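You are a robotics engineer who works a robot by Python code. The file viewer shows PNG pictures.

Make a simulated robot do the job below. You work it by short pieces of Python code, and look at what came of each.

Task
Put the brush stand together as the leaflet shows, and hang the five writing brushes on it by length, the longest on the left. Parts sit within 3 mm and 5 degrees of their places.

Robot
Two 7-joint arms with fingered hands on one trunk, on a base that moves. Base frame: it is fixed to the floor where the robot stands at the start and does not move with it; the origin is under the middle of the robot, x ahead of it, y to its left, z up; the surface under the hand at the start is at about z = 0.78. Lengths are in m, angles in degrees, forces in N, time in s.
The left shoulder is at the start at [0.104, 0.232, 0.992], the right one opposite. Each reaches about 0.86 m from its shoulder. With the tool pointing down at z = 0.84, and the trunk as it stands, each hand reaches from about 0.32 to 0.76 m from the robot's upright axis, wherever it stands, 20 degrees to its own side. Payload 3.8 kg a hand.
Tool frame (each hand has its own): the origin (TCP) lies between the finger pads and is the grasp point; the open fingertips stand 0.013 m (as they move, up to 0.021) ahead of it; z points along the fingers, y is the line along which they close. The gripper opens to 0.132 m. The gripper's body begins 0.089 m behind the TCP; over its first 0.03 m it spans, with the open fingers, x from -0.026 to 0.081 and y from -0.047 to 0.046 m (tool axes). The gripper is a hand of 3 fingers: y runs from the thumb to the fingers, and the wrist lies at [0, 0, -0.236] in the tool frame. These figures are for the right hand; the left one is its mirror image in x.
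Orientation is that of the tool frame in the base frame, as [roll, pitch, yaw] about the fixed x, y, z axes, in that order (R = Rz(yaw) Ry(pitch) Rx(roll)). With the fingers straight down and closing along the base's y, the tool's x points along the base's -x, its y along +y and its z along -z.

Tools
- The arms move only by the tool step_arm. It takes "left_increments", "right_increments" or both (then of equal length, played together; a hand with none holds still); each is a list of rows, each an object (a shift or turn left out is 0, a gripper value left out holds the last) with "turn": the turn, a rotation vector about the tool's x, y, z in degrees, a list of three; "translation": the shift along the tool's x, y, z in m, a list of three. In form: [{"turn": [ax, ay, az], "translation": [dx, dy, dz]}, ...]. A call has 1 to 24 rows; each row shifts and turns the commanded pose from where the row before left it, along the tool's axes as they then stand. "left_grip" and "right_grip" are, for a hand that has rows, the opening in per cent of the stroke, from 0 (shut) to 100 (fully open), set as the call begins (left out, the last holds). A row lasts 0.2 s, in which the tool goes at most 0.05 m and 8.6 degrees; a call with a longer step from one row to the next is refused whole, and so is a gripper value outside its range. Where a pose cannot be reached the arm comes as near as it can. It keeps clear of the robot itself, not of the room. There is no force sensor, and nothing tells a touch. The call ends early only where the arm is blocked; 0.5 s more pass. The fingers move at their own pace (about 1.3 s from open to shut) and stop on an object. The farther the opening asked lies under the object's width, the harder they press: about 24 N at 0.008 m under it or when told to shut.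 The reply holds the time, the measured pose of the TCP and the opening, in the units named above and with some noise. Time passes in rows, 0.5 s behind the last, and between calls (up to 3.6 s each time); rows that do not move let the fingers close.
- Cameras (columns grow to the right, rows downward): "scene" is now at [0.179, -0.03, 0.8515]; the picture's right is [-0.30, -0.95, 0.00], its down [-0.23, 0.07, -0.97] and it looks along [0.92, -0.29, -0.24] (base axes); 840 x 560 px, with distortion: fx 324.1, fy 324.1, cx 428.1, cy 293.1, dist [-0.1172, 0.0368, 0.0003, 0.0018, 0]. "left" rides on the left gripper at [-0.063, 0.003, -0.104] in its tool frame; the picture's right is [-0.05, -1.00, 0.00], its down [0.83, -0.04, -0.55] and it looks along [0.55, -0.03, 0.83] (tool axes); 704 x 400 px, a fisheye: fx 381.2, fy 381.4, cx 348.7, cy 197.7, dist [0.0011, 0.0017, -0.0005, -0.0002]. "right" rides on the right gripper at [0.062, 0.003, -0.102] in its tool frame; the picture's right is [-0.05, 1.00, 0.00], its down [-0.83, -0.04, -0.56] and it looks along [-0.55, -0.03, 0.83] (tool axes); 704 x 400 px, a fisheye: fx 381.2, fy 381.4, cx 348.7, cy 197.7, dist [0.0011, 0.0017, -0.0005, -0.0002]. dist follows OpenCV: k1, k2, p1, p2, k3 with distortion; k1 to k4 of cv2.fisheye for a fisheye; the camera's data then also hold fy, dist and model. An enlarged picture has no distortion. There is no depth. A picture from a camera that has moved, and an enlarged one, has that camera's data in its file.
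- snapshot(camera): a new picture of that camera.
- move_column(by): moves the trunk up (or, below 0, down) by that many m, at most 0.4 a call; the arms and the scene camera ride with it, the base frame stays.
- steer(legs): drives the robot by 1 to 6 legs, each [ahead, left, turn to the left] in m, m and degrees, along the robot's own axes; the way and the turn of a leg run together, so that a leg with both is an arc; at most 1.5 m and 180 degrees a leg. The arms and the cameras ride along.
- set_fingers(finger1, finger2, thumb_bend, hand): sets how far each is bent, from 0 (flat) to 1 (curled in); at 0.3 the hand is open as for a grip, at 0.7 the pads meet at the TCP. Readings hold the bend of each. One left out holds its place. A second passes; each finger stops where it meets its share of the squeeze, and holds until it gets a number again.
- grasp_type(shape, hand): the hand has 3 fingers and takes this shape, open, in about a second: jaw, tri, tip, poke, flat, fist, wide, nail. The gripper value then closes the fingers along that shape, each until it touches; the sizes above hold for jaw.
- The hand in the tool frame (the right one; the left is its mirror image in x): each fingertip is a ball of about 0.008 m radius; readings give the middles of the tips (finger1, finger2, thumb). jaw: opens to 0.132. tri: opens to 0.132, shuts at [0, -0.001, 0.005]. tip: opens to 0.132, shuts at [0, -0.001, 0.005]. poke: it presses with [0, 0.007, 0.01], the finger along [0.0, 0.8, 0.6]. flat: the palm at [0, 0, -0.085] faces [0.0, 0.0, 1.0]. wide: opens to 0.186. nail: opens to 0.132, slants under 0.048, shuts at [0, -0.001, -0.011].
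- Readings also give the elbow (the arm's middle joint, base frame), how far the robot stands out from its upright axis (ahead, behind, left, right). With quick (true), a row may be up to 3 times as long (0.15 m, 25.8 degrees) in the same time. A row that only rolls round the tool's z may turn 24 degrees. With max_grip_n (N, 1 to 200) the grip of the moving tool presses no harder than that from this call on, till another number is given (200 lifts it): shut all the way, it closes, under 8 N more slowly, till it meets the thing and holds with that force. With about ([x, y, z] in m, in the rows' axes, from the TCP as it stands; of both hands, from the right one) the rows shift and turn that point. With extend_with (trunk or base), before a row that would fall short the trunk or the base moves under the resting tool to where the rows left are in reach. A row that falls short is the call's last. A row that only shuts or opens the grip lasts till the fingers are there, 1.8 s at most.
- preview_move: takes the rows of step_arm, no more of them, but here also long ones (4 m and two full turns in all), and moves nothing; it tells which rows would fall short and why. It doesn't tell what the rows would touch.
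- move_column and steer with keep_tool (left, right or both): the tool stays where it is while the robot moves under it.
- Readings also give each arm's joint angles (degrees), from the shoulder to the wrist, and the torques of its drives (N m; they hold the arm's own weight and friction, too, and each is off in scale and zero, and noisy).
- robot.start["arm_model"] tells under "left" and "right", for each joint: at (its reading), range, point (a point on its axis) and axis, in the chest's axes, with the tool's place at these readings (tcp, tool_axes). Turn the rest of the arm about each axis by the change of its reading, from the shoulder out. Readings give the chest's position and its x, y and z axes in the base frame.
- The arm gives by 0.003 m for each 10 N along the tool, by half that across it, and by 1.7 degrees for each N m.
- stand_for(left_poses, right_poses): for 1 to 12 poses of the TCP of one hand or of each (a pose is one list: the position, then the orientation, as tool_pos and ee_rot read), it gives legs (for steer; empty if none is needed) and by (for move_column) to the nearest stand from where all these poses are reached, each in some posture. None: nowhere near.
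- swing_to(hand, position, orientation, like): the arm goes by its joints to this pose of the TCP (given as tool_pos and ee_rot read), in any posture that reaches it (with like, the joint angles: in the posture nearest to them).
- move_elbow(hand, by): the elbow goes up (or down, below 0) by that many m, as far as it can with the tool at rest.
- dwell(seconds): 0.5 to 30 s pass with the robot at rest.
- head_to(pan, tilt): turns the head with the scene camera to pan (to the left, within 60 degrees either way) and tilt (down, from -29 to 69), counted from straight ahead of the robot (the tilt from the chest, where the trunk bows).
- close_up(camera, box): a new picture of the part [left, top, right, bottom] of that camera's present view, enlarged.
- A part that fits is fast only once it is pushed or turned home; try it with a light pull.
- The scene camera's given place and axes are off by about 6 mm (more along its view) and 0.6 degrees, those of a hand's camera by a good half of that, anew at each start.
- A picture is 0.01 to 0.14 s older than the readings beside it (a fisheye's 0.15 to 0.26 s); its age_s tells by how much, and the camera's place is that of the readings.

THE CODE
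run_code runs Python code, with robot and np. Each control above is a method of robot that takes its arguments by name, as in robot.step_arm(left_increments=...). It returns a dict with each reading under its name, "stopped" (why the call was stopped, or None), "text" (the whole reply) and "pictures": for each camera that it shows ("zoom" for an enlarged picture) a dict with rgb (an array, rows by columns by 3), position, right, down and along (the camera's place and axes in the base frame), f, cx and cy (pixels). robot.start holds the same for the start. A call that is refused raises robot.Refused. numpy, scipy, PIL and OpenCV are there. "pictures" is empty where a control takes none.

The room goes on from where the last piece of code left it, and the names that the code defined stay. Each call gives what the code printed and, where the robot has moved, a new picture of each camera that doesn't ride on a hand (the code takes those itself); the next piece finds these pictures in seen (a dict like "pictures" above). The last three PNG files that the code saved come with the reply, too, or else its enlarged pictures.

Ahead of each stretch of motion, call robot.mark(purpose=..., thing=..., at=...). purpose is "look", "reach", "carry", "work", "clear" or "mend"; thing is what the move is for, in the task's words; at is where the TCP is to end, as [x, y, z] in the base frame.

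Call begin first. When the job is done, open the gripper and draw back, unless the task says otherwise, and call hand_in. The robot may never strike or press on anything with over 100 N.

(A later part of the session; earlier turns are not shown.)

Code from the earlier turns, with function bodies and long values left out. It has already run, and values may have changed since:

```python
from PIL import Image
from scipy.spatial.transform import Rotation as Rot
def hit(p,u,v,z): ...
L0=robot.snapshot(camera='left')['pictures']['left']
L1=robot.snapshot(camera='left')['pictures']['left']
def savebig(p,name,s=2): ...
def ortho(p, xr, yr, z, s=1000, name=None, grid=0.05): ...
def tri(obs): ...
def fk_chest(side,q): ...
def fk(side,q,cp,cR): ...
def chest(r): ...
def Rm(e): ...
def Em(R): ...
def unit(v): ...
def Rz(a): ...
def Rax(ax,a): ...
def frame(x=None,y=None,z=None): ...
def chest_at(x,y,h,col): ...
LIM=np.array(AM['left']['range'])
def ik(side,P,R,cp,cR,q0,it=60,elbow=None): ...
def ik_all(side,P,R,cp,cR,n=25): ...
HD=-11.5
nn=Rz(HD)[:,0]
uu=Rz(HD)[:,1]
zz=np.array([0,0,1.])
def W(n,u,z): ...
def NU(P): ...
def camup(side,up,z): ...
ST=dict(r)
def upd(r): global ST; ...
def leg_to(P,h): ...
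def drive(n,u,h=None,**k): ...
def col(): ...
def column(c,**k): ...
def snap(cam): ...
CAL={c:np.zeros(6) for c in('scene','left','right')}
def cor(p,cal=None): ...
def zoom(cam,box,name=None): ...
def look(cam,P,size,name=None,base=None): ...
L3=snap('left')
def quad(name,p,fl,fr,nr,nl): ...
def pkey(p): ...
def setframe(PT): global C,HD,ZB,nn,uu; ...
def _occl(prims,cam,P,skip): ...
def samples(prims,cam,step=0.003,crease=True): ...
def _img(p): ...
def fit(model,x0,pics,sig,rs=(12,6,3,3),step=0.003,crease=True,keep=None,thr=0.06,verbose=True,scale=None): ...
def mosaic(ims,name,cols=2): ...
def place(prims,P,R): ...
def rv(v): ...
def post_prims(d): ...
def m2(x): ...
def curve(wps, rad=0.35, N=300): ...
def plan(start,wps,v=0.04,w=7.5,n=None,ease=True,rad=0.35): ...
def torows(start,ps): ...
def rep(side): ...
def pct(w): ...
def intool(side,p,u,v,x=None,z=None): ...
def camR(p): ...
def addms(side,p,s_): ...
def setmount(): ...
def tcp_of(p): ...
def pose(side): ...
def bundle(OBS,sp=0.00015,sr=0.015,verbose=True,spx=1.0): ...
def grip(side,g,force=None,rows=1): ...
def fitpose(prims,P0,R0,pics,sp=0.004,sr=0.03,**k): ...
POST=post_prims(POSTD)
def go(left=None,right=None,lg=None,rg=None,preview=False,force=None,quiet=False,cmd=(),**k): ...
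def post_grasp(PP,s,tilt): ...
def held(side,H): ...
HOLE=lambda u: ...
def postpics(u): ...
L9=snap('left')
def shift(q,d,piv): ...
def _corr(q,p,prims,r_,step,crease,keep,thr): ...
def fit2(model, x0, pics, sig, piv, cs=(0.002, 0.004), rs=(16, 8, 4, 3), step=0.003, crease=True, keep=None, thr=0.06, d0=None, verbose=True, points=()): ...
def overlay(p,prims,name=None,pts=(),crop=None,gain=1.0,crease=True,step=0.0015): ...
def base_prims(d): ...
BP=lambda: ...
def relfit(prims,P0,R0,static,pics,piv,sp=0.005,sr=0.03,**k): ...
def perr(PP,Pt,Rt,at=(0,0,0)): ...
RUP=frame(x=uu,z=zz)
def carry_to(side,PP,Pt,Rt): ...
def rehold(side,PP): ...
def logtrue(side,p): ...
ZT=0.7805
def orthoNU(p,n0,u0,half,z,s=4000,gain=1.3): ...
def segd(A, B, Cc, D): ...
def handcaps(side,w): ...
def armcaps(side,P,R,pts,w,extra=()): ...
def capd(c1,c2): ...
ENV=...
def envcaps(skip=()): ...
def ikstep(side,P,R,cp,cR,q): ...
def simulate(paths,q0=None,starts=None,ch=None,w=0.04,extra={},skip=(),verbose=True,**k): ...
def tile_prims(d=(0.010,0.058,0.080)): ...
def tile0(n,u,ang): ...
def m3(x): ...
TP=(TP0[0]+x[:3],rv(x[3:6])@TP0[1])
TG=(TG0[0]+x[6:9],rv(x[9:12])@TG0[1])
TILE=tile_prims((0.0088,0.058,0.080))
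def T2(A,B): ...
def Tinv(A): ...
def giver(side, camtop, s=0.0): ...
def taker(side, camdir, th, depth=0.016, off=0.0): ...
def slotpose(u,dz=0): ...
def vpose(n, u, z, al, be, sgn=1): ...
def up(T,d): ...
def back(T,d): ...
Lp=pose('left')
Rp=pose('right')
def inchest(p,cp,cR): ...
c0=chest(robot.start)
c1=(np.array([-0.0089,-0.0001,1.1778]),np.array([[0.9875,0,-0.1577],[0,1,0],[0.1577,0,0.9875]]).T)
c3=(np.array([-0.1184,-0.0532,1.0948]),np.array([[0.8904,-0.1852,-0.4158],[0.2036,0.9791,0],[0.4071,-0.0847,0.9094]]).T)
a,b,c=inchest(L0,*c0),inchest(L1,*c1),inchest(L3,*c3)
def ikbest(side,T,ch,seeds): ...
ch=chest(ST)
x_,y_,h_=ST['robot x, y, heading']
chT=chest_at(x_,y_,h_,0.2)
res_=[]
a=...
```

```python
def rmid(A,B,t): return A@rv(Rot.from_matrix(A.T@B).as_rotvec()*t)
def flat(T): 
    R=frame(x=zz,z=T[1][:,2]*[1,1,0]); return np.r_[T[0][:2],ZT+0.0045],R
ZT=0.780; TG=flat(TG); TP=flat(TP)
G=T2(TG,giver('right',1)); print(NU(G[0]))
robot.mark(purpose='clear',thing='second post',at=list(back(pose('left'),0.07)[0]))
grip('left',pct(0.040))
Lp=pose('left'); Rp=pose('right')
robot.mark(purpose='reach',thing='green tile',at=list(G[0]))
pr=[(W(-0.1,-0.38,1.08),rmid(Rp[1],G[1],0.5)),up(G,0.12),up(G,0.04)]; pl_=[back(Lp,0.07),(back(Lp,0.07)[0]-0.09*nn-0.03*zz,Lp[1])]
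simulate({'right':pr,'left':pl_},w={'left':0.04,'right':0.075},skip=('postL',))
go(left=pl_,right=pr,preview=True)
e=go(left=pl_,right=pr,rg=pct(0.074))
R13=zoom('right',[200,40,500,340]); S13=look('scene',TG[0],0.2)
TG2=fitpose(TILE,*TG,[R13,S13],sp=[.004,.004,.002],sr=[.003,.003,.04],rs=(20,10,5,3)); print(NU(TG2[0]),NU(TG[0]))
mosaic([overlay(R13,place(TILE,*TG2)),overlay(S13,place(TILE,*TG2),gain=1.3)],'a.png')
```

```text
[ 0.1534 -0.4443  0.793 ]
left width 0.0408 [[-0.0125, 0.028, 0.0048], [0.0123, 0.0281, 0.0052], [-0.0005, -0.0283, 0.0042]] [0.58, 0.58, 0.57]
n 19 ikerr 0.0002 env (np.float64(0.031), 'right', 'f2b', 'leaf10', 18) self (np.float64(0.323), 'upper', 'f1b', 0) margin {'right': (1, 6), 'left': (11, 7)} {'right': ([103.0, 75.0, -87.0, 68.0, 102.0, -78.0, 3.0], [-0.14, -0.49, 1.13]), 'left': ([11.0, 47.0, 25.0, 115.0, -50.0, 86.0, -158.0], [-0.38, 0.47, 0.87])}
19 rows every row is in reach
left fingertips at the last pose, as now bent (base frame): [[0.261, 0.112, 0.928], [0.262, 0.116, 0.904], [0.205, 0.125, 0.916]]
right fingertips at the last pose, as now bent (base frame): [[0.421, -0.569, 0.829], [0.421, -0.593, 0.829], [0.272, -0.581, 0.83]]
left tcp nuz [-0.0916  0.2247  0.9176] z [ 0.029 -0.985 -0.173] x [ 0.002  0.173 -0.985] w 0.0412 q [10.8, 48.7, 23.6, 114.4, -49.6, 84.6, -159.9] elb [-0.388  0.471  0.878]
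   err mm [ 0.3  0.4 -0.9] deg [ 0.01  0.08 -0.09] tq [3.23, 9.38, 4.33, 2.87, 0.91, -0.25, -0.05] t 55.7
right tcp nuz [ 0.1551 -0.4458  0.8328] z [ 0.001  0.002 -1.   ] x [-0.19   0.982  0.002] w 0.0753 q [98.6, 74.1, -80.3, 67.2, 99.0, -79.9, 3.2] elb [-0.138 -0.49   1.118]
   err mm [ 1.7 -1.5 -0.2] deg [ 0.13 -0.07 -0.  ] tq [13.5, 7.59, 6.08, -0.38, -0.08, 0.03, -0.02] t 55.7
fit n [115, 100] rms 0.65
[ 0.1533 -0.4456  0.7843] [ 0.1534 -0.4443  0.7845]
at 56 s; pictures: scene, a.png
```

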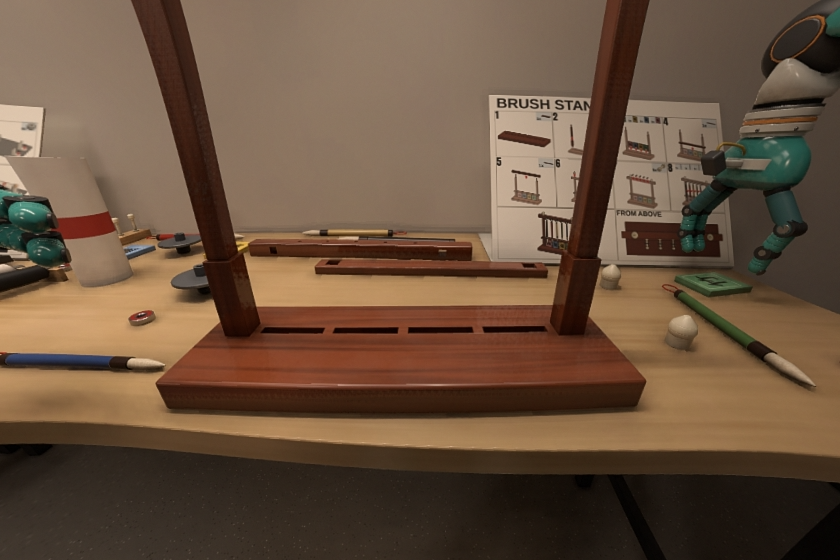

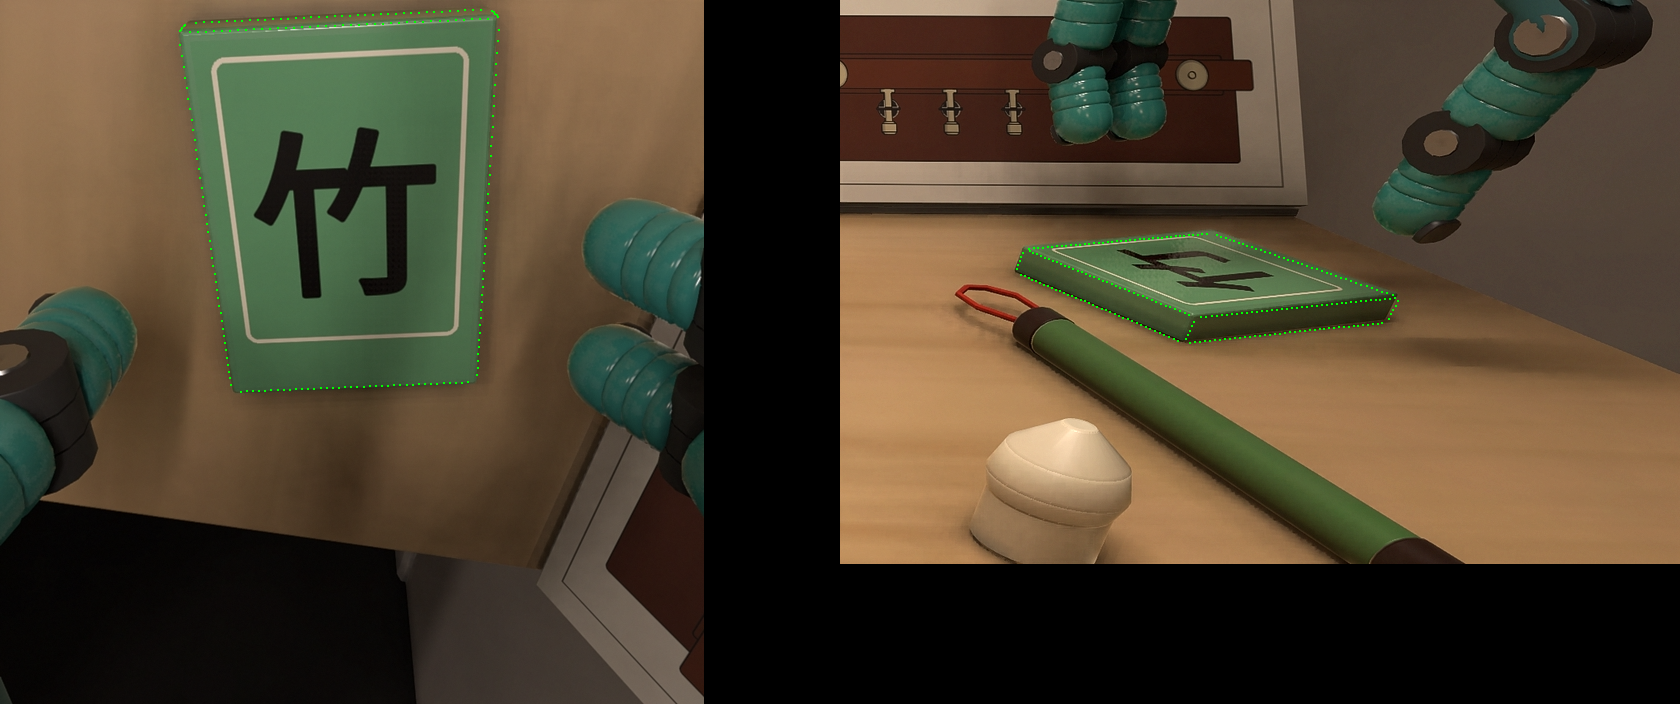

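```python
G=T2(flat(TG2),giver('right',1,s=-0.002))
e=go(right=[G],v=0.014)
S14=look('scene',TG[0],0.13); im1=overlay(S14,None,gain=1.4,crop=(0,100,840,450))
if e<0.004:
    grip('right',0,force=14)
S14=look('scene',TG[0],0.13); R14=zoom('right',[200,0,500,300])
mosaic([im1,overlay(S14,None,gain=1.4,crop=(0,100,840,450))],'a.png',cols=1); overlay(R14,None).resize((500,500)).save('b.png'); rep('right'); print(ST['right_joint torques'])
```

```text
right tcp nuz [ 0.1527 -0.4464  0.7951] z [ 0.     0.003 -1.   ] x [-0.181  0.984  0.003] w 0.0752 q [94.6, 72.3, -80.1, 65.8, 98.1, -76.1, 3.1] elb [-0.137 -0.49   1.095]
   err mm [-0.9  1.1  2.1] deg [ 0.17 -0.02 -0.07] tq [13.04, 8.21, 5.84, -0.4, -0.05, 0.04, -0.11] t 56.9
right width 0.0531 [[0.0113, 0.0337, 0.0045], [-0.0115, 0.0336, 0.0054], [0.0, -0.0361, 0.0036]] [0.54, 0.54, 0.54]
right tcp nuz [ 0.1529 -0.4465  0.795 ] z [ 0.001  0.003 -1.   ] x [-0.181  0.983  0.003] w 0.0531 q [94.6, 72.4, -80.1, 65.9, 98.1, -76.0, 3.1] elb [-0.137 -0.488  1.098]
[13.0, 8.23, 5.93, -0.44, -0.02, -0.12, -0.07]
at 59 s; pictures: scene, a.png, b.png
```

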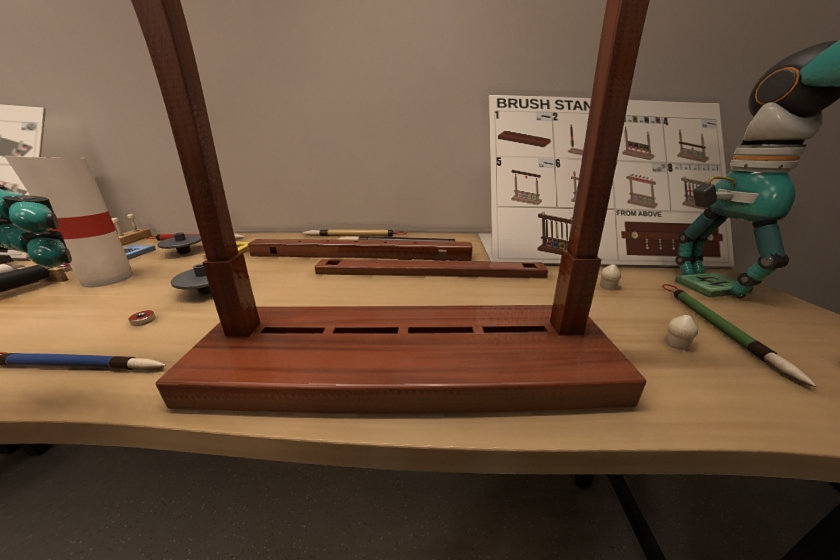

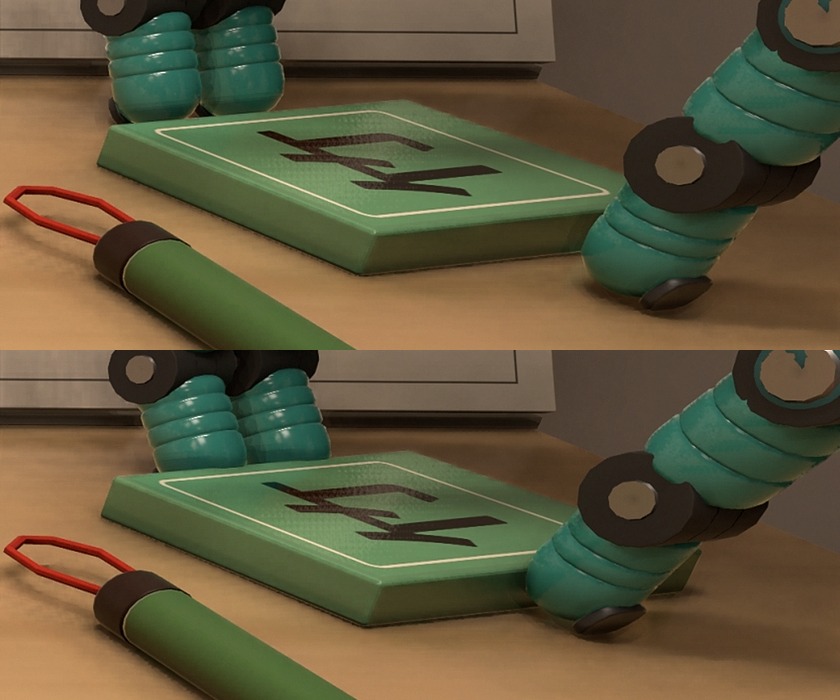

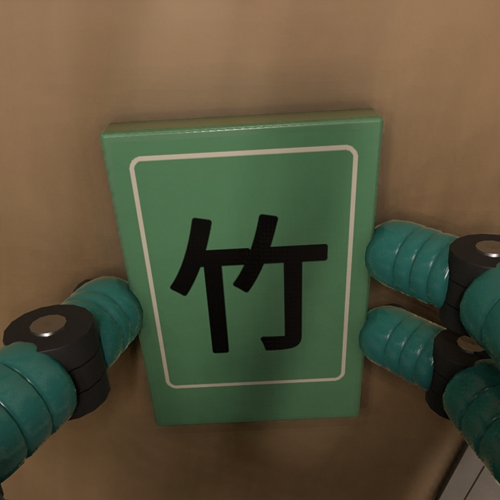

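```python
TGh=fitpose(TILE,*TG2,[R14,S14],sp=[.004,.004,.002],sr=[.02,.02,.04],rs=(14,7,4,3)); HG=rehold('right',TGh); print(HG)
H=vpose(-0.115,-0.06,0.885,10,-22); Gh=T2(H,Tinv(HG))
robot.mark(purpose='carry',thing='green tile',at=list(Gh[0]))
P,R=pose('right')
e=go(right=[(P+zz*0.012,R),(P+zz*0.05-0.02*nn,R),(W(-0.07,-0.36,0.85),Rz(-8)@R)],v=0.03)
R15=zoom('right',[200,0,500,300]); T_=fitpose(TILE,*held('right',HG),[R15],sp=.003,sr=.05,rs=(14,7,4,3)); print(rehold('right',T_))
overlay(R15,place(TILE,*T_)).resize((500,500)).save('b.png')
```

```text
fit n [94, 106] rms 0.59
(array([ 0.0006, -0.0011,  0.0103]), array([[-0.0042,  0.0052,  1.    ],
       [ 0.0182,  0.9998, -0.0052],
       [-0.9998,  0.0181, -0.0043]]))
right tcp nuz [-0.0705 -0.3621  0.8491] z [ 0.001 -0.001 -1.   ] x [-0.046  0.999 -0.001] w 0.0526 q [92.7, 103.6, -77.2, 131.5, 93.7, -72.8, 47.0] elb [-0.279 -0.559  1.172]
   err mm [-0.5 -2.1 -0.9] deg [-0.2   0.03  0.19] tq [6.68, 6.01, 5.92, -0.68, 0.02, 0.01, -0.09] t 61.2
fit n [83] rms 0.56
(array([ 0.0004, -0.0013,  0.0104]), array([[-0.0136,  0.0004,  0.9999],
       [ 0.0062,  1.    , -0.0003],
       [-0.9999,  0.0062, -0.0136]]))
at 61 s; pictures: scene, b.png
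```

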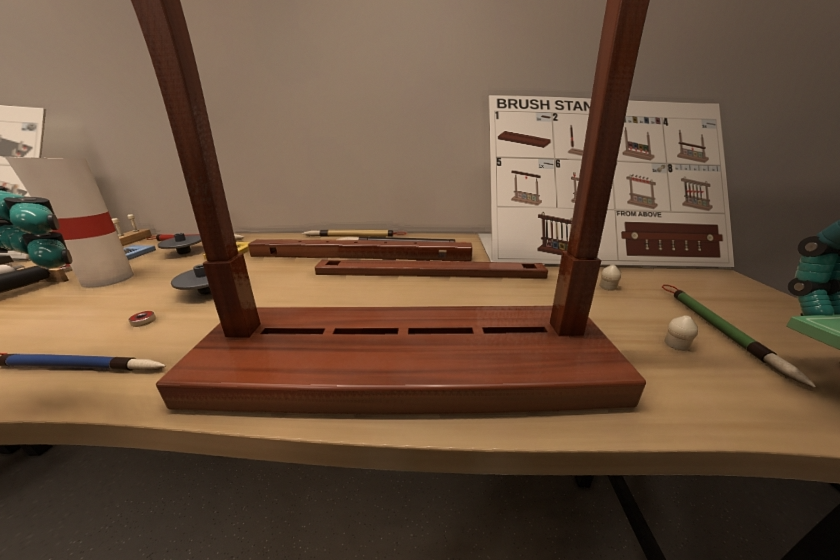

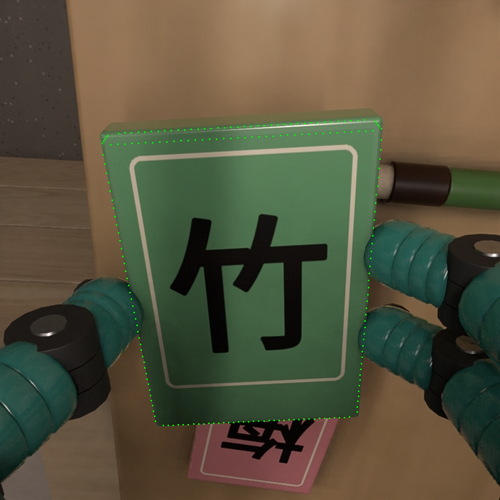

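```python
column(0.2); upd(robot.head_to(pan=0,tilt=36)); rep('left'); rep('right')
HG=(HG[0]+[0.0015,0,0],HG[1])
Gh=T2(H,Tinv(HG)); Bt=taker('left',1,33); Bh=T2(H,Bt)
Lp=pose('left'); Rp=pose('right')
pr=[(W(-0.125,-0.2,0.9),rmid(Rp[1],Gh[1],0.6)),Gh]; pl_=[(back(Bh,0.13)[0]+0.02*zz,rmid(Lp[1],Bh[1],0.7)),back(Bh,0.05)]
s=simulate({'right':pr,'left':pl_},w={'left':0.035,'right':0.058})
go(left=pl_,right=pr,preview=True)
Bs=T2(slotpose(-0.102,0.018),Bt)
pl2=[back(Bh,0.07),(W(-0.09,0.0,0.93),rmid(Bh[1],Bs[1],0.6)),up(Bs,0.03),Bs]
s2=simulate({'left':pl2,'right':[back(Gh,0.05),(W(-0.13,-0.35,0.95),Gh[1])]},q0=s['q'],starts=s['starts'],w={'left':0.01,'right':0.075})
```

```text
left tcp nuz [-0.0896  0.2245  0.9982] z [ 0.031 -0.985 -0.17 ] x [ 0.005  0.171 -0.985] w 0.0412 q [10.7, 39.1, 19.4, 105.9, -58.7, 93.6, -155.4] elb [-0.373  0.43   0.927]
right tcp nuz [-0.0707 -0.3596  0.9292] z [ 0.003  0.003 -1.   ] x [-0.047  0.999  0.003] w 0.0526 q [59.8, 88.2, -53.5, 120.7, 90.7, -82.6, 44.4] elb [-0.293 -0.56   1.204]
n 14 ikerr 0.0002 env (np.float64(0.038), 'right', 'f1c', 'postR', 9) self (np.float64(0.052), 'f2tip', 'thtip', 13) margin {'right': (10, 4), 'left': (21, 4)} {'right': ([70.0, 43.0, -62.0, 126.0, 74.0, -90.0, 115.0], [-0.14, -0.4, 1.09]), 'left': ([3.0, 29.0, -15.0, 122.0, -87.0, 55.0, -66.0], [-0.42, 0.38, 0.89])}
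14 rows every row is in reach
left fingertips at the last pose, as now bent (base frame): [[0.181, -0.076, 0.868], [0.157, -0.076, 0.867], [0.167, -0.085, 0.924]]
right fingertips at the last pose, as now bent (base frame): [[0.192, -0.165, 0.888], [0.179, -0.184, 0.885], [0.127, -0.136, 0.891]]
n 16 ikerr 0.0002 env (np.float64(-0.02), 'left', 'fore1', 'postL', 10) self (np.float64(0.065), 'f2tip', 'thtip', 0) margin {'left': (22, 4), 'right': (7, 4)} {'left': ([60.0, 24.0, -45.0, 96.0, -112.0, 78.0, -113.0], [-0.14, 0.28, 1.0]), 'right': ([44.0, 103.0, -40.0, 131.0, 103.0, -69.0, 64.0], [-0.36, -0.57, 1.25])}
at 64 s; pictures: scene
```

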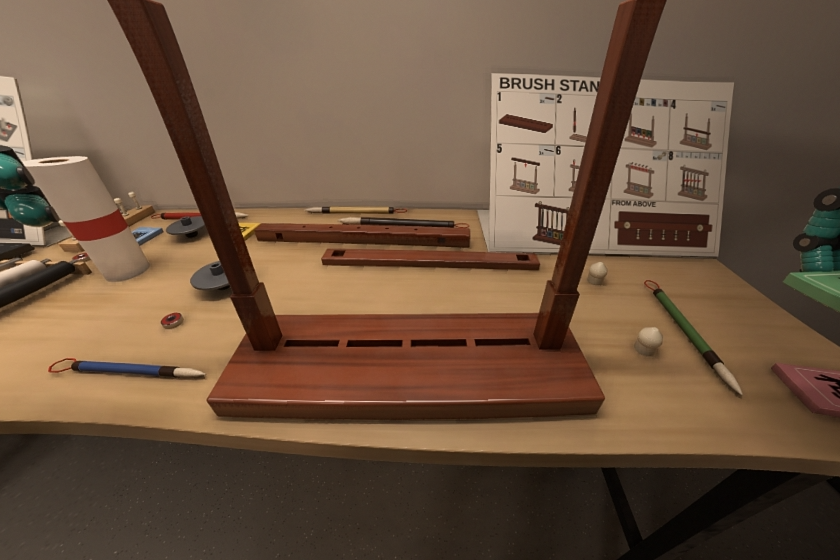

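```python
def family(side,T,ch,q,w=0.01,skip=(),stepdeg=10,n=12,other=None):
    out=[]
    for sg in(-1,1):
        qq=np.array(q,float); prev=None; lst=[]
        for i in range(n):
            qq,e,pts=ik(side,T[0],T[1],*ch,qq,it=20)
            if e>1e-3: break
            d=capd(armcaps(side,*T,pts,w),envcaps(skip)); lst.append((NU(pts[3]).round(2),qq.round(),round(d[0],3),d[1],d[2],np.minimum(qq-LIM[:,0],LIM[:,1]-qq).min().round()))
            t,Rt,pts,ax=fk(side,qq,*ch); nv=np.linalg.svd(np.vstack([np.cross(ax,t-pts).T,0.3*ax.T]))[2][-1]
            if prev is None: nv=nv*np.sign(nv[2])*sg
            else: nv=nv*np.sign(nv@prev)
            prev=nv; qq=qq+nv*stepdeg
            if (qq<LIM[:,0]).any() or (qq>LIM[:,1]).any(): break
        out+= lst[::-1] if sg<0 else lst[1:]
    for o in out: print('  ',*o)
ch=chest(ST)
family('left',Bs,ch,s2['q']['left'],stepdeg=22,n=6)
print('pink'); Bp=T2(slotpose(0.102,0.018),taker('left',1,-16)); family('left',Bp,ch,s2['q']['left'],stepdeg=22,n=6)
```

```text
[-0.08  0.27  1.24] [ 105.   36. -108.   96.  -65.   26. -115.] -0.025 fore2 postL 39.0
   [-0.09  0.29  1.2 ] [  97.   38.  -97.   97.  -77.   35. -109.] -0.034 fore2 postL 47.0
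   [-0.09  0.31  1.16] [  87.   38.  -84.   97.  -87.   45. -107.] -0.034 fore2 postL 47.0
   [-0.1   0.31  1.1 ] [  77.   36.  -70.   96.  -95.   56. -108.] -0.031 fore2 postL 48.0
   [-0.12  0.3   1.05] [  68.   31.  -57.   96. -103.   67. -110.] -0.024 fore2 postL 48.0
   [-0.14  0.28  1.  ] [  60.   24.  -45.   96. -112.   78. -113.] -0.013 fore2 postL 37.0
   [-0.17  0.25  0.97] [  53.   16.  -33.   95. -121.   89. -119.] 0.001 fore2 postL 26.0
   [-0.19  0.21  0.94] [  48.    6.  -23.   95. -131.   99. -126.] 0.017 fore2 postL 16.0
   [-0.22  0.16  0.93] [  45.   -4.  -13.   95. -143.  106. -134.] 0.018 f1tip postR 9.0
   [-0.24  0.11  0.93] [  43.  -14.   -4.   95. -155.  112. -144.] 0.018 f1tip postR 3.0
pink
   [-0.1   0.23  1.32] [ 121.   33. -125.   98.  -69.   59. -106.] 0.011 fore2 postL 22.0
   [-0.09  0.27  1.28] [ 113.   38. -113.   99.  -79.   70. -103.] -0.006 fore2 postL 34.0
   [-0.09  0.29  1.24] [ 103.   41.  -99.   99.  -87.   81. -102.] -0.022 fore2 postL 34.0
   [-0.09  0.31  1.19] [  92.   41.  -86.   99.  -95.   92. -102.] -0.033 fore2 postL 23.0
   [-0.1   0.32  1.13] [  82.   39.  -72.   99. -103.  102. -104.] -0.035 fore2 postL 13.0
   [-0.11  0.31  1.08] [  73.   35.  -59.   98. -113.  113. -107.] -0.03 fore2 postL 2.0
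at 64 s; pictures: none, as the robot has not moved
```

```python
def chB(n,u,c,h=None):
    b=W(n,u,0); return chest_at(b[0],b[1],HD if h is None else h,c)
def ride(T,n,u,h=None):
    x,y,h0=ST['robot x, y, heading']; D=Rz((HD if h is None else h)-h0); return W(n,u,0)+D@(T[0]-[x,y,0]),D@T[1]
for n_,u_ in((-0.5,-0.16),(-0.55,-0.1),(-0.55,-0.16),(-0.6,-0.12)):
    ch=chB(n_,u_,0.2); print('=====',n_,u_)
    st={s:ride(pose(s),n_,u_) for s in('left','right')}
    for nm,slot,th,be in(('green',-0.102,30,-15),('pink',0.102,-17,25)):
        H=vpose(-0.14,u_-0.02,0.885,15,be); Bt=taker('left',1,th); Gh=T2(H,Tinv(HG)); Bh=T2(H,Bt); Bs=T2(slotpose(slot,0.018),Bt)
        s=simulate({'right':[Gh],'left':[back(Bh,0.1),Bh]},w={'left':0.035,'right':0.058},ch=ch,starts=st,verbose=False)
        s2=simulate({'left':[back(Bh,0.05),(W(-0.12,slot*0.6,0.92),Bs[1]),up(Bs,0.02),Bs],'right':[back(Gh,0.05),(W(-0.13,-0.38,0.95),Gh[1])]},q0=s['q'],starts=s['starts'],w={'left':0.01,'right':0.075},ch=ch,verbose=False)
        print(nm,round(s['err'],3),s['env'],s['mar'],'|',round(s2['err'],3),s2['env'],s2['mar'],s2['q']['left'].round())
```

```text
===== -0.5 -0.16
green 0.0 (np.float64(0.071), 'right', 'f1c', 'postR', 15) {'right': (19, 4), 'left': (20, 4)} | 0.0 (np.float64(0.014), 'left', 'cam', 'postR', 17) {'left': (23, 4), 'right': (18, 4)} [  57.   37.  -36.   89. -102.   84. -132.]
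pink 0.0 (np.float64(0.064), 'right', 'f2c', 'postR', 15) {'right': (18, 4), 'left': (21, 7)} | 0.0 (np.float64(0.009), 'left', 'fore2', 'postL', 21) {'left': (5, 6), 'right': (18, 4)} [  75.   52.  -66.   91. -109.  100. -127.]
===== -0.55 -0.1
green 0.0 (np.float64(0.058), 'right', 'f1c', 'postR', 15) {'right': (22, 4), 'left': (21, 7)} | 0.0 (np.float64(0.014), 'left', 'cam', 'postR', 17) {'left': (31, 6), 'right': (29, 4)} [  68.   27.  -41.   70. -102.   80. -137.]
pink 0.0 (np.float64(0.06), 'right', 'f2c', 'postR', 13) {'right': (22, 4), 'left': (21, 7)} | 0.0 (np.float64(0.016), 'left', 'fore2', 'postL', 21) {'left': (7, 6), 'right': (29, 4)} [  83.   40.  -71.   73. -108.   98. -131.]
===== -0.55 -0.16
green 0.0 (np.float64(0.071), 'right', 'f1c', 'postR', 15) {'right': (22, 4), 'left': (21, 7)} | 0.0 (np.float64(0.014), 'left', 'cam', 'postR', 17) {'left': (29, 6), 'right': (29, 4)} [  63.   33.  -37.   73. -101.   83. -141.]
pink 0.0 (np.float64(0.064), 'right', 'f2c', 'postR', 15) {'right': (22, 4), 'left': (21, 7)} | 0.0 (np.float64(0.017), 'left', 'f2tip', 'postL', 21) {'left': (7, 6), 'right': (29, 4)} [  79.   46.  -67.   76. -110.   98. -136.]
===== -0.6 -0.12
green 0.0 (np.float64(0.058), 'right', 'f1c', 'postR', 15) {'right': (23, 4), 'left': (21, 7)} | 0.0 (np.float64(0.014), 'left', 'cam', 'postR', 17) {'left': (23, 7), 'right': (30, 6)} [  74.   23.  -39.   51. -100.   81. -149.]
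pink 0.0 (np.float64(0.058), 'right', 'f2c', 'postR', 15) {'right': (23, 4), 'left': (21, 7)} | 0.0 (np.float64(0.017), 'left', 'f2tip', 'postL', 21) {'left': (9, 6), 'right': (31, 6)} [  85.   34.  -70.   54. -110.   95. -143.]
at 64 s; pictures: none, as the robot has not moved
```

```python
Lx=snap('left');Rx=snap('right')
Image.fromarray(np.clip(np.vstack([Lx['rgb'],Rx['rgb']])*1.3,0,255).astype(np.uint8)).save('a.png')
for uv in((670,365),(620,335),(560,345)): print(NU(hit(cor(L9),*uv,0.0)))
print(NU(hit(cor(L9),440,178,0.655)),NU(hit(cor(L9),700,220,0.655)))
```

```text
[-1.3475 -0.348   0.    ]
[-1.1174 -0.5195  0.    ]
[-0.813  -0.5111  0.    ]
[-0.1907 -0.5613  0.655 ] [-0.8921 -0.4963  0.655 ]
at 64 s; pictures: a.png
```

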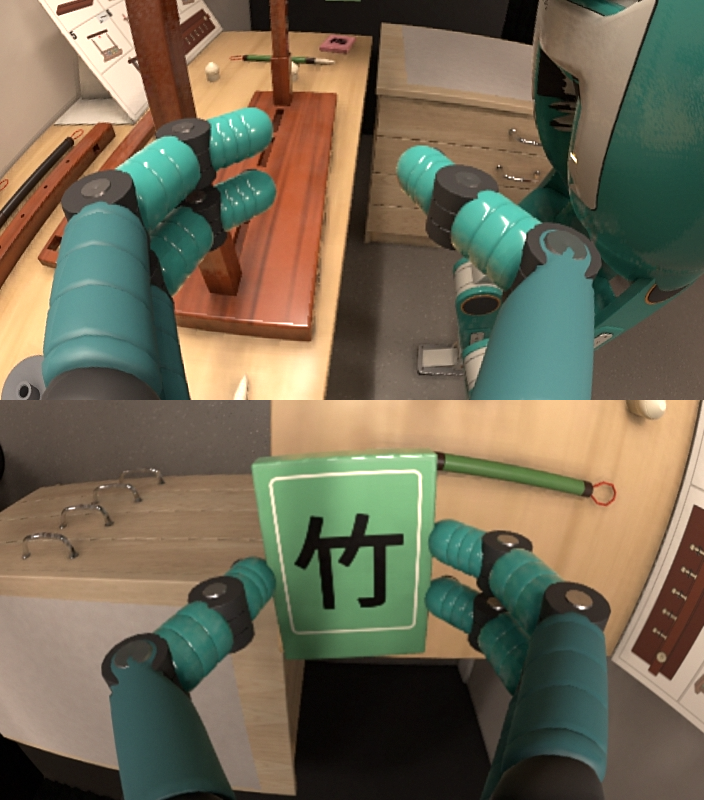

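```python
drive(-0.57,-0.135); upd(robot.head_to(pan=8,tilt=30))
H=vpose(-0.15,-0.14,0.89,15,-15); Bt=taker('left',1,32); Gh=T2(H,Tinv(HG)); Bh=T2(H,Bt)
Lp=pose('left'); Rp=pose('right')
pr=[(W(-0.17,-0.28,0.91),rmid(Rp[1],Gh[1],0.6)),Gh]; pl_=[(back(Bh,0.13)[0]+0.02*zz,rmid(Lp[1],Bh[1],0.7)),back(Bh,0.045)]
s=simulate({'right':pr,'left':pl_},w={'left':0.035,'right':0.058})
if s['err']<0.002 and s['env'][0]>0.02:
    e=go(left=pl_,right=pr,lg=pct(0.032),force=14)
    T_=held('right',HG)
    ph=[look('scene',T_[0],0.22),zoom('right',[200,0,500,300]),look('left',T_[0],0.14)]
    mosaic([overlay(p,place(TILE,*T_),gain=1.3) for p in ph[::2]],'a.png')
```

```text
base [-0.5681 -0.1348] -11.1
n 14 ikerr 0.0002 env (np.float64(0.068), 'right', 'f1c', 'postR', 13) self (np.float64(0.049), 'f2tip', 'thtip', 13) margin {'right': (23, 4), 'left': (21, 7)} {'right': ([74.0, 39.0, -61.0, 105.0, 78.0, -83.0, 92.0], [-0.25, -0.49, 1.1]), 'left': ([15.0, 33.0, -14.0, 114.0, -89.0, 53.0, -60.0], [-0.49, 0.28, 0.9])}
left tcp nuz [-0.1586 -0.0721  0.909 ] z [ 0.291 -0.925 -0.243] x [-0.957 -0.28  -0.078] w 0.0318 q [14.8, 33.0, -14.2, 113.1, -88.4, 52.6, -60.3] elb [-0.489  0.274  0.904]
   err mm [-0.2 -0.7  0.7] deg [-0.22 -0.19 -0.16] tq [6.76, 4.79, 3.67, 5.12, 0.54, -0.57, -0.04] t 70.3
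right tcp nuz [-0.1512 -0.1454  0.8981] z [ 0.018  0.249 -0.968] x [0.265 0.933 0.245] w 0.0525 q [73.5, 39.1, -60.2, 104.9, 77.5, -83.1, 92.0] elb [-0.25  -0.484  1.098]
   err mm [-1.6 -0.6 -1.3] deg [-0.06 -0.06 -0.08] tq [14.37, 4.71, 7.71, 1.74, 0.05, 0.34, -0.11] t 70.3
at 70 s; pictures: scene, a.png
```

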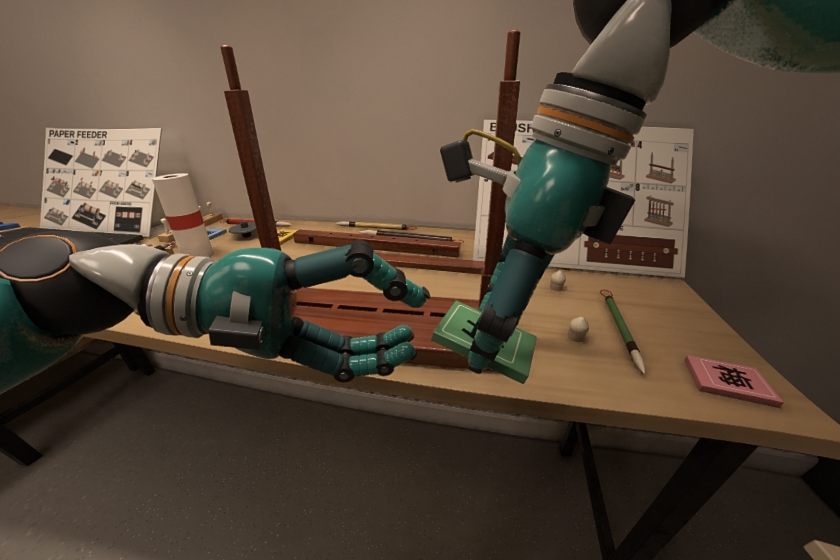

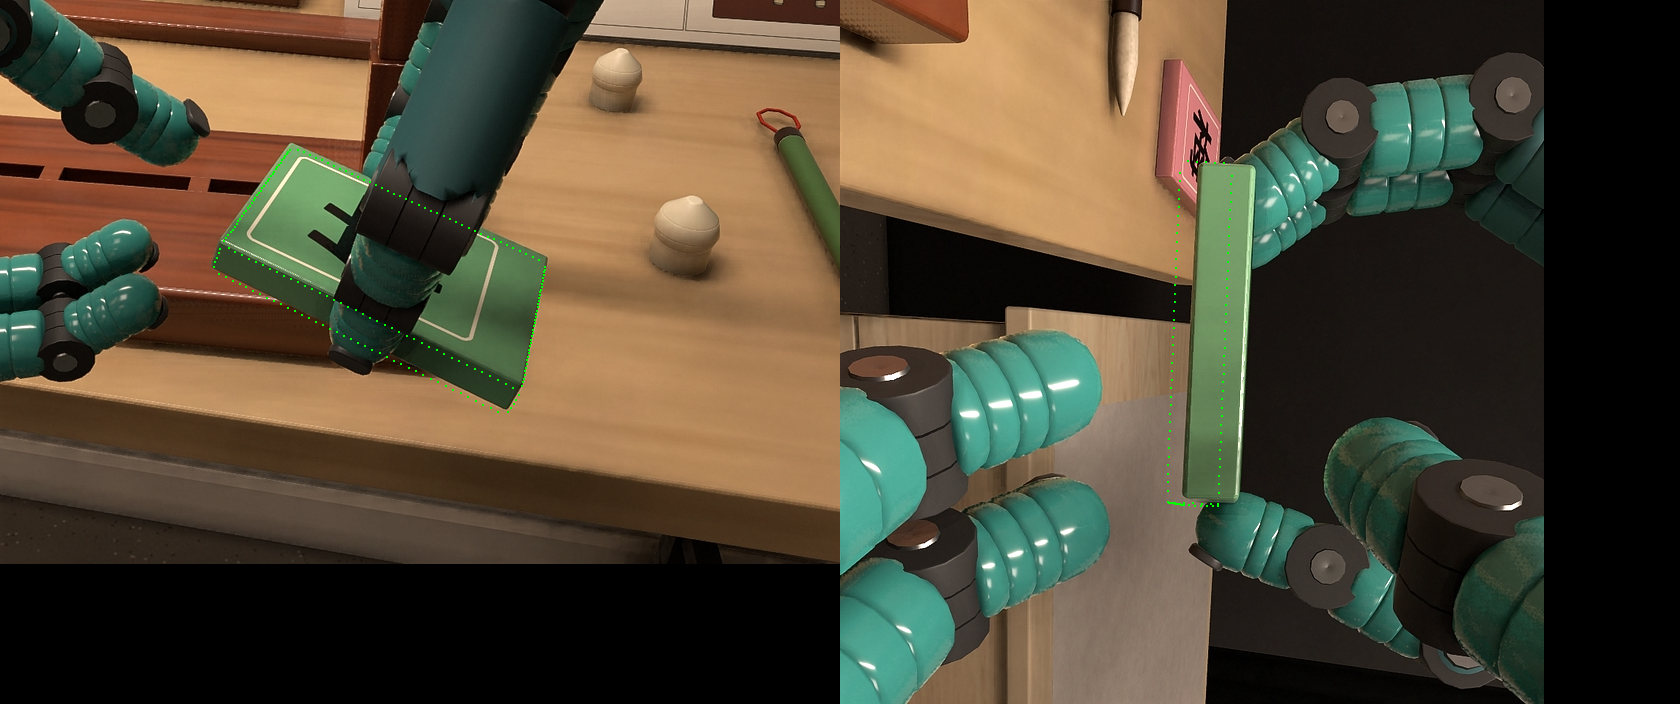

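```python
def truetcp(p):
    side=p['cam']; q=p.get('_q') or cor(p); c=CAL[side]; Rq=np.stack([q['right'],q['down'],q['along']],1)@rv(c[:3]).T
    n=dict(p); n['position']=q['position']-Rq@c[3:]; n['right'],n['down'],n['along']=Rq.T
    return tcp_of(n)
def inhand(p,PP): return T2(Tinv(truetcp(p)),PP)
def freefit(prims,P0,R0,pics,sp=0.004,sr=0.03,**k):
    x=fit2(lambda x:place(prims,P0+x[:3],rv(x[3:6])@R0),np.zeros(6),pics,list(np.broadcast_to(sp,3))+list(np.broadcast_to(sr,3)),P0,**k)
    return P0+x[:3],rv(x[3:6])@R0
TILE=tile_prims((0.0092,0.058,0.080))
for p in ph: p['nomask']=False
T1=freefit(TILE,T_[0]+T_[1][:,0]*0.002,T_[1],ph,rs=(20,10,5,3))
HL=inhand(ph[2],T1); print(HL, inhand(ph[1],T1))
Bh=T2(T2(pose('left'),HL),Bt)
robot.mark(purpose='reach',thing='green tile',at=list(Bh[0]))
e=go(left=[back(Bh,0.025),Bh],v=0.015)
ph2=[look('scene',T_[0],0.22),zoom('right',[200,0,500,300]),zoom('left',[200,0,500,300])]
T2_=freefit(TILE,*T1,ph2,rs=(14,7,4,3)); HL=inhand(ph2[2],T2_); print(HL,Tinv(Bt))
mosaic([overlay(p,place(TILE,*T2_),gain=1.3) for p in ph2[::2]],'a.png')
```

```text
fit n [107, 100, 84] rms 0.51 {'left0': [-0.7, 2.9, -1.4], 'right1': [-0.2, -1.3, 1.6], 'scene2': [0.9, -1.4, -0.3]}
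(array([ 0.0141, -0.0024,  0.0732]), array([[-0.0082, -0.8545, -0.5193],
       [-0.9997, -0.0054,  0.0246],
       [-0.0238,  0.5194, -0.8542]])) (array([ 0.0027, -0.0011,  0.0096]), array([[ 0.0269,  0.0049,  0.9996],
       [ 0.0076,  1.    , -0.0052],
       [-0.9996,  0.0077,  0.0268]]))
left tcp nuz [-0.1444 -0.1183  0.8984] z [ 0.303 -0.927 -0.223] x [-0.953 -0.294 -0.072] w 0.0318 q [18.0, 27.3, -18.7, 110.0, -94.3, 49.6, -58.8] elb [-0.474  0.244  0.888]
   err mm [ 2.  -1.1 -0.5] deg [0.25 0.08 0.04] tq [7.86, 3.28, 3.1, 5.21, 0.49, -0.59, 0.03] t 71.5
fit n [94, 71, 33] rms 0.51 {'left0': [-2.2, -2.5, -2.5], 'right1': [0.6, 1.3, 2.0], 'scene2': [1.5, 0.8, 0.4]}
(array([ 0.0098, -0.0004,  0.017 ]), array([[ 0.0032, -0.8411, -0.5408],
       [-1.    ,  0.0013, -0.0079],
       [ 0.0073,  0.5409, -0.8411]])) (array([0.0127, 0.    , 0.0254]), array([[ 0.    , -0.848 , -0.5299],
       [-1.    ,  0.    , -0.    ],
       [ 0.    ,  0.5299, -0.848 ]]))
at 72 s; pictures: scene, a.png
```

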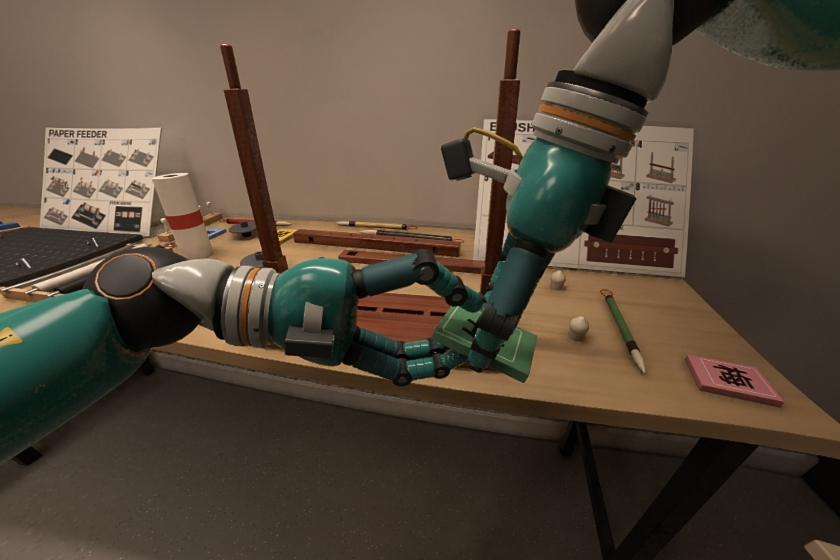

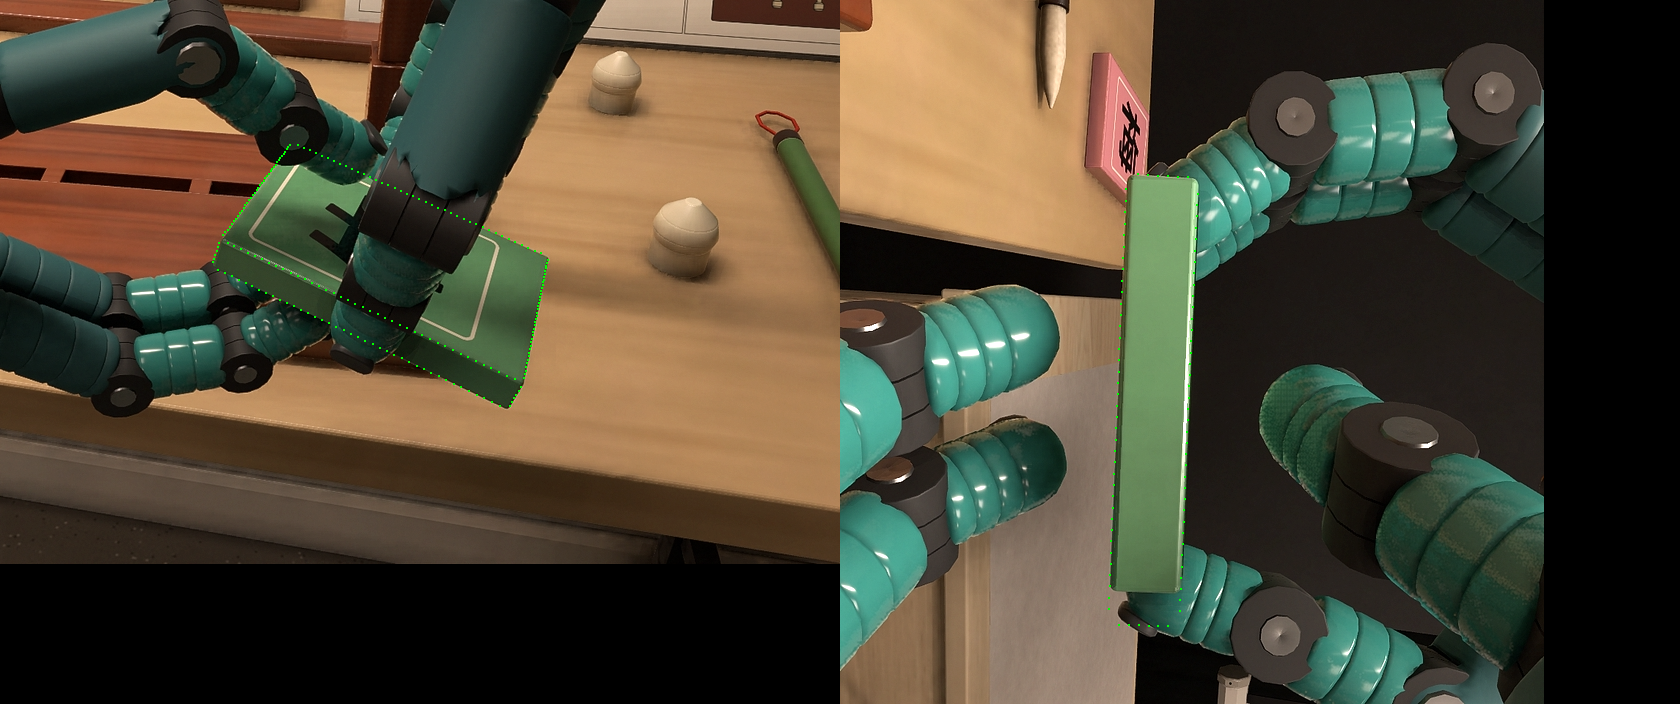

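```python
grip('left',0,force=18)
if 0.004<ST['left_gripper_width']<0.012:
    grip('right',pct(0.076))
    ph3=[look('scene',T_[0],0.22),zoom('right',[200,0,500,300]),zoom('left',[200,0,500,300])]
    for p in ph3: p['nomask']=True
    T3=freefit(TILE,*T2(pose('left'),Tinv(Bt)),ph3,rs=(24,14,7,4,3)); HL=inhand(ph3[2],T3); print(HL)
    mosaic([overlay(p,place(TILE,*T3),gain=1.3) for p in ph3[::2]],'a.png')
    Bs=T2(slotpose(-0.102,0.0085+0.010),Tinv(HL)); Lp=pose('left'); Rp=pose('right')
    Gp=T2(TP,giver('right',1,s=-0.002))
    pl2=[back(Lp,0.055),(W(-0.11,-0.06,0.93),Bs[1]),up(Bs,0.03),Bs]
    pr2=[(back(Rp,0.04)[0]-0.03*uu,Rp[1]),(W(-0.15,-0.33,0.93),Rz(-90)@Gp[1]),up(Gp,0.06)]
    s2=simulate({'left':pl2,'right':pr2},w={'left':0.01,'right':0.075})
    pr2b=[(back(Rp,0.04)[0]-0.03*uu,Rp[1]),up(T2(TP,giver('right',0,s=-0.002)),0.06)]
    s2=simulate({'left':pl2,'right':pr2b},w={'left':0.01,'right':0.075})
```

```text
left width 0.0056 [[-0.0124, 0.0112, 0.0051], [0.0119, 0.0107, 0.0051], [0.0004, -0.0098, 0.0031]] [0.68, 0.68, 0.68]
right width 0.075 [[0.0116, 0.0455, 0.0051], [-0.0123, 0.0449, 0.0052], [0.0, -0.047, 0.0047]] [0.48, 0.48, 0.47]
fit n [115, 93, 35] rms 0.51 {'left0': [-1.1, -1.8, -3.2], 'right1': [0.8, 1.7, 4.2], 'scene2': [0.8, -0.8, -0.9]}
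(array([ 0.0117, -0.0014,  0.0193]), array([[ 0.0245, -0.8391, -0.5434],
       [-0.9997, -0.0247, -0.007 ],
       [-0.0076,  0.5434, -0.8394]]))
n 27 ikerr 0.0001 env (np.float64(0.017), 'left', 'f1tip', 'postR', 24) self (np.float64(0.047), 'f2tip', 'thtip', 0) margin {'left': (29, 7), 'right': (23, 6)} {'left': ([66.0, 28.0, -37.0, 65.0, -101.0, 80.0, -143.0], [-0.26, 0.18, 1.04]), 'right': ([70.0, 64.0, -65.0, 86.0, 84.0, -81.0, -132.0], [-0.31, -0.6, 1.14])}
n 19 ikerr 0.0001 env (np.float64(0.017), 'left', 'f1tip', 'postR', 17) self (np.float64(0.04), 'f2tip', 'thtip', 0) margin {'left': (29, 7), 'right': (29, 6)} {'left': ([66.0, 28.0, -37.0, 65.0, -101.0, 80.0, -143.0], [-0.26, 0.18, 1.04]), 'right': ([66.0, 62.0, -60.0, 86.0, 81.0, -84.0, 48.0], [-0.32, -0.6, 1.13])}
at 75 s; pictures: scene, a.png
```

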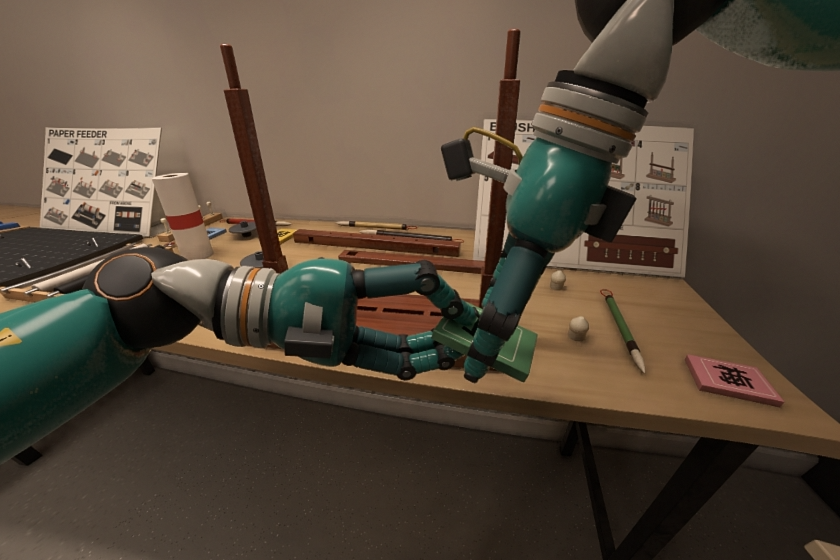

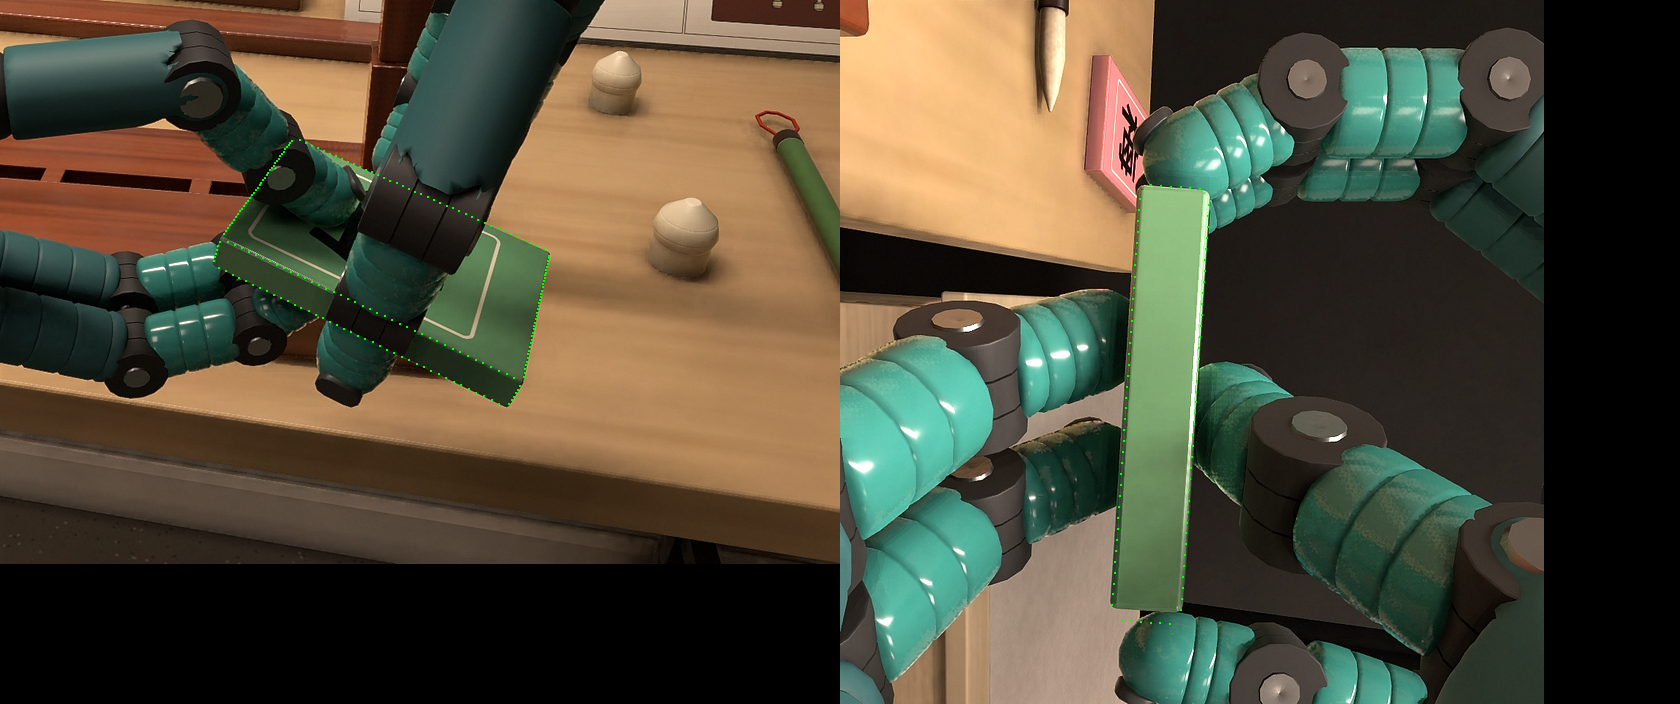

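```python
HL=(HL[0]+[0.001,0,0.0035],HL[1])
Bs=T2(slotpose(-0.102,0.0085+0.012),Tinv(HL))
pl2=[back(Lp,0.055),(W(-0.11,-0.06,0.93),Bs[1]),(Bs[0]+0.03*zz+0.004*uu,Bs[1]),Bs]
robot.mark(purpose='carry',thing='green tile',at=list(Bs[0]-0.02*zz))
e=go(left=pl2,right=pr2b)
POSTS=lambda: place(POST,W(0,0.15,ZB),RUP)[1:]+place(POST,W(0,-0.15,ZB),RUP)[1:]
def tilepics(side,u): 
    ps=[look('scene',W(0,u,0.845),0.17),look(side,W(0,u,0.83),0.13)]
    return ps
pp=tilepics('left',-0.102)
TH=relfit(TILE,*held('left',HL),BP()+POSTS(),pp,W(0,-0.102,ZB),rs=(24,12,6,3,3))
SP=slotpose(-0.102); perr(TH,*SP,(0,0,-0.04))
mosaic([overlay(p,place(TILE,*TH)+BP()+POSTS(),gain=1.3,step=0.003) for p in pp],'a.png')
```

```text
left tcp nuz [-0.0003 -0.0996  0.8852] z [ 0.006 -0.548 -0.836] x [-0.022  0.836 -0.548] w 0.0053 q [66.2, 28.6, -37.3, 65.4, -99.6, 80.2, -143.1] elb [-0.259  0.182  1.05 ]
   err mm [-1.9  0.6 -0.8] deg [-0.32 -0.01 -0.15] tq [17.54, 5.21, 5.08, 3.77, 0.46, -0.5, 0.04] t 78.9
right tcp nuz [-0.0583 -0.4477  0.8531] z [-0.003  0.002 -1.   ] x [0.206 0.979 0.001] w 0.0753 q [66.5, 61.8, -60.0, 84.4, 81.2, -83.8, 47.2] elb [-0.314 -0.598  1.127]
   err mm [2.1 1.3 0.1] deg [ 0.13  0.2  -0.11] tq [13.73, 8.17, 6.67, 1.1, -0.08, 0.03, -0.06] t 78.9
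fit n [331, 155] rms 0.62 {'left0': [1.0, 0.4, -0.9], 'scene1': [2.7, -0.6, -1.6]}
part off (n,u,z) mm [ 0.64  1.16 14.48] deg [-0.04 -0.09  0.56]
at 79 s; pictures: scene, a.png
```

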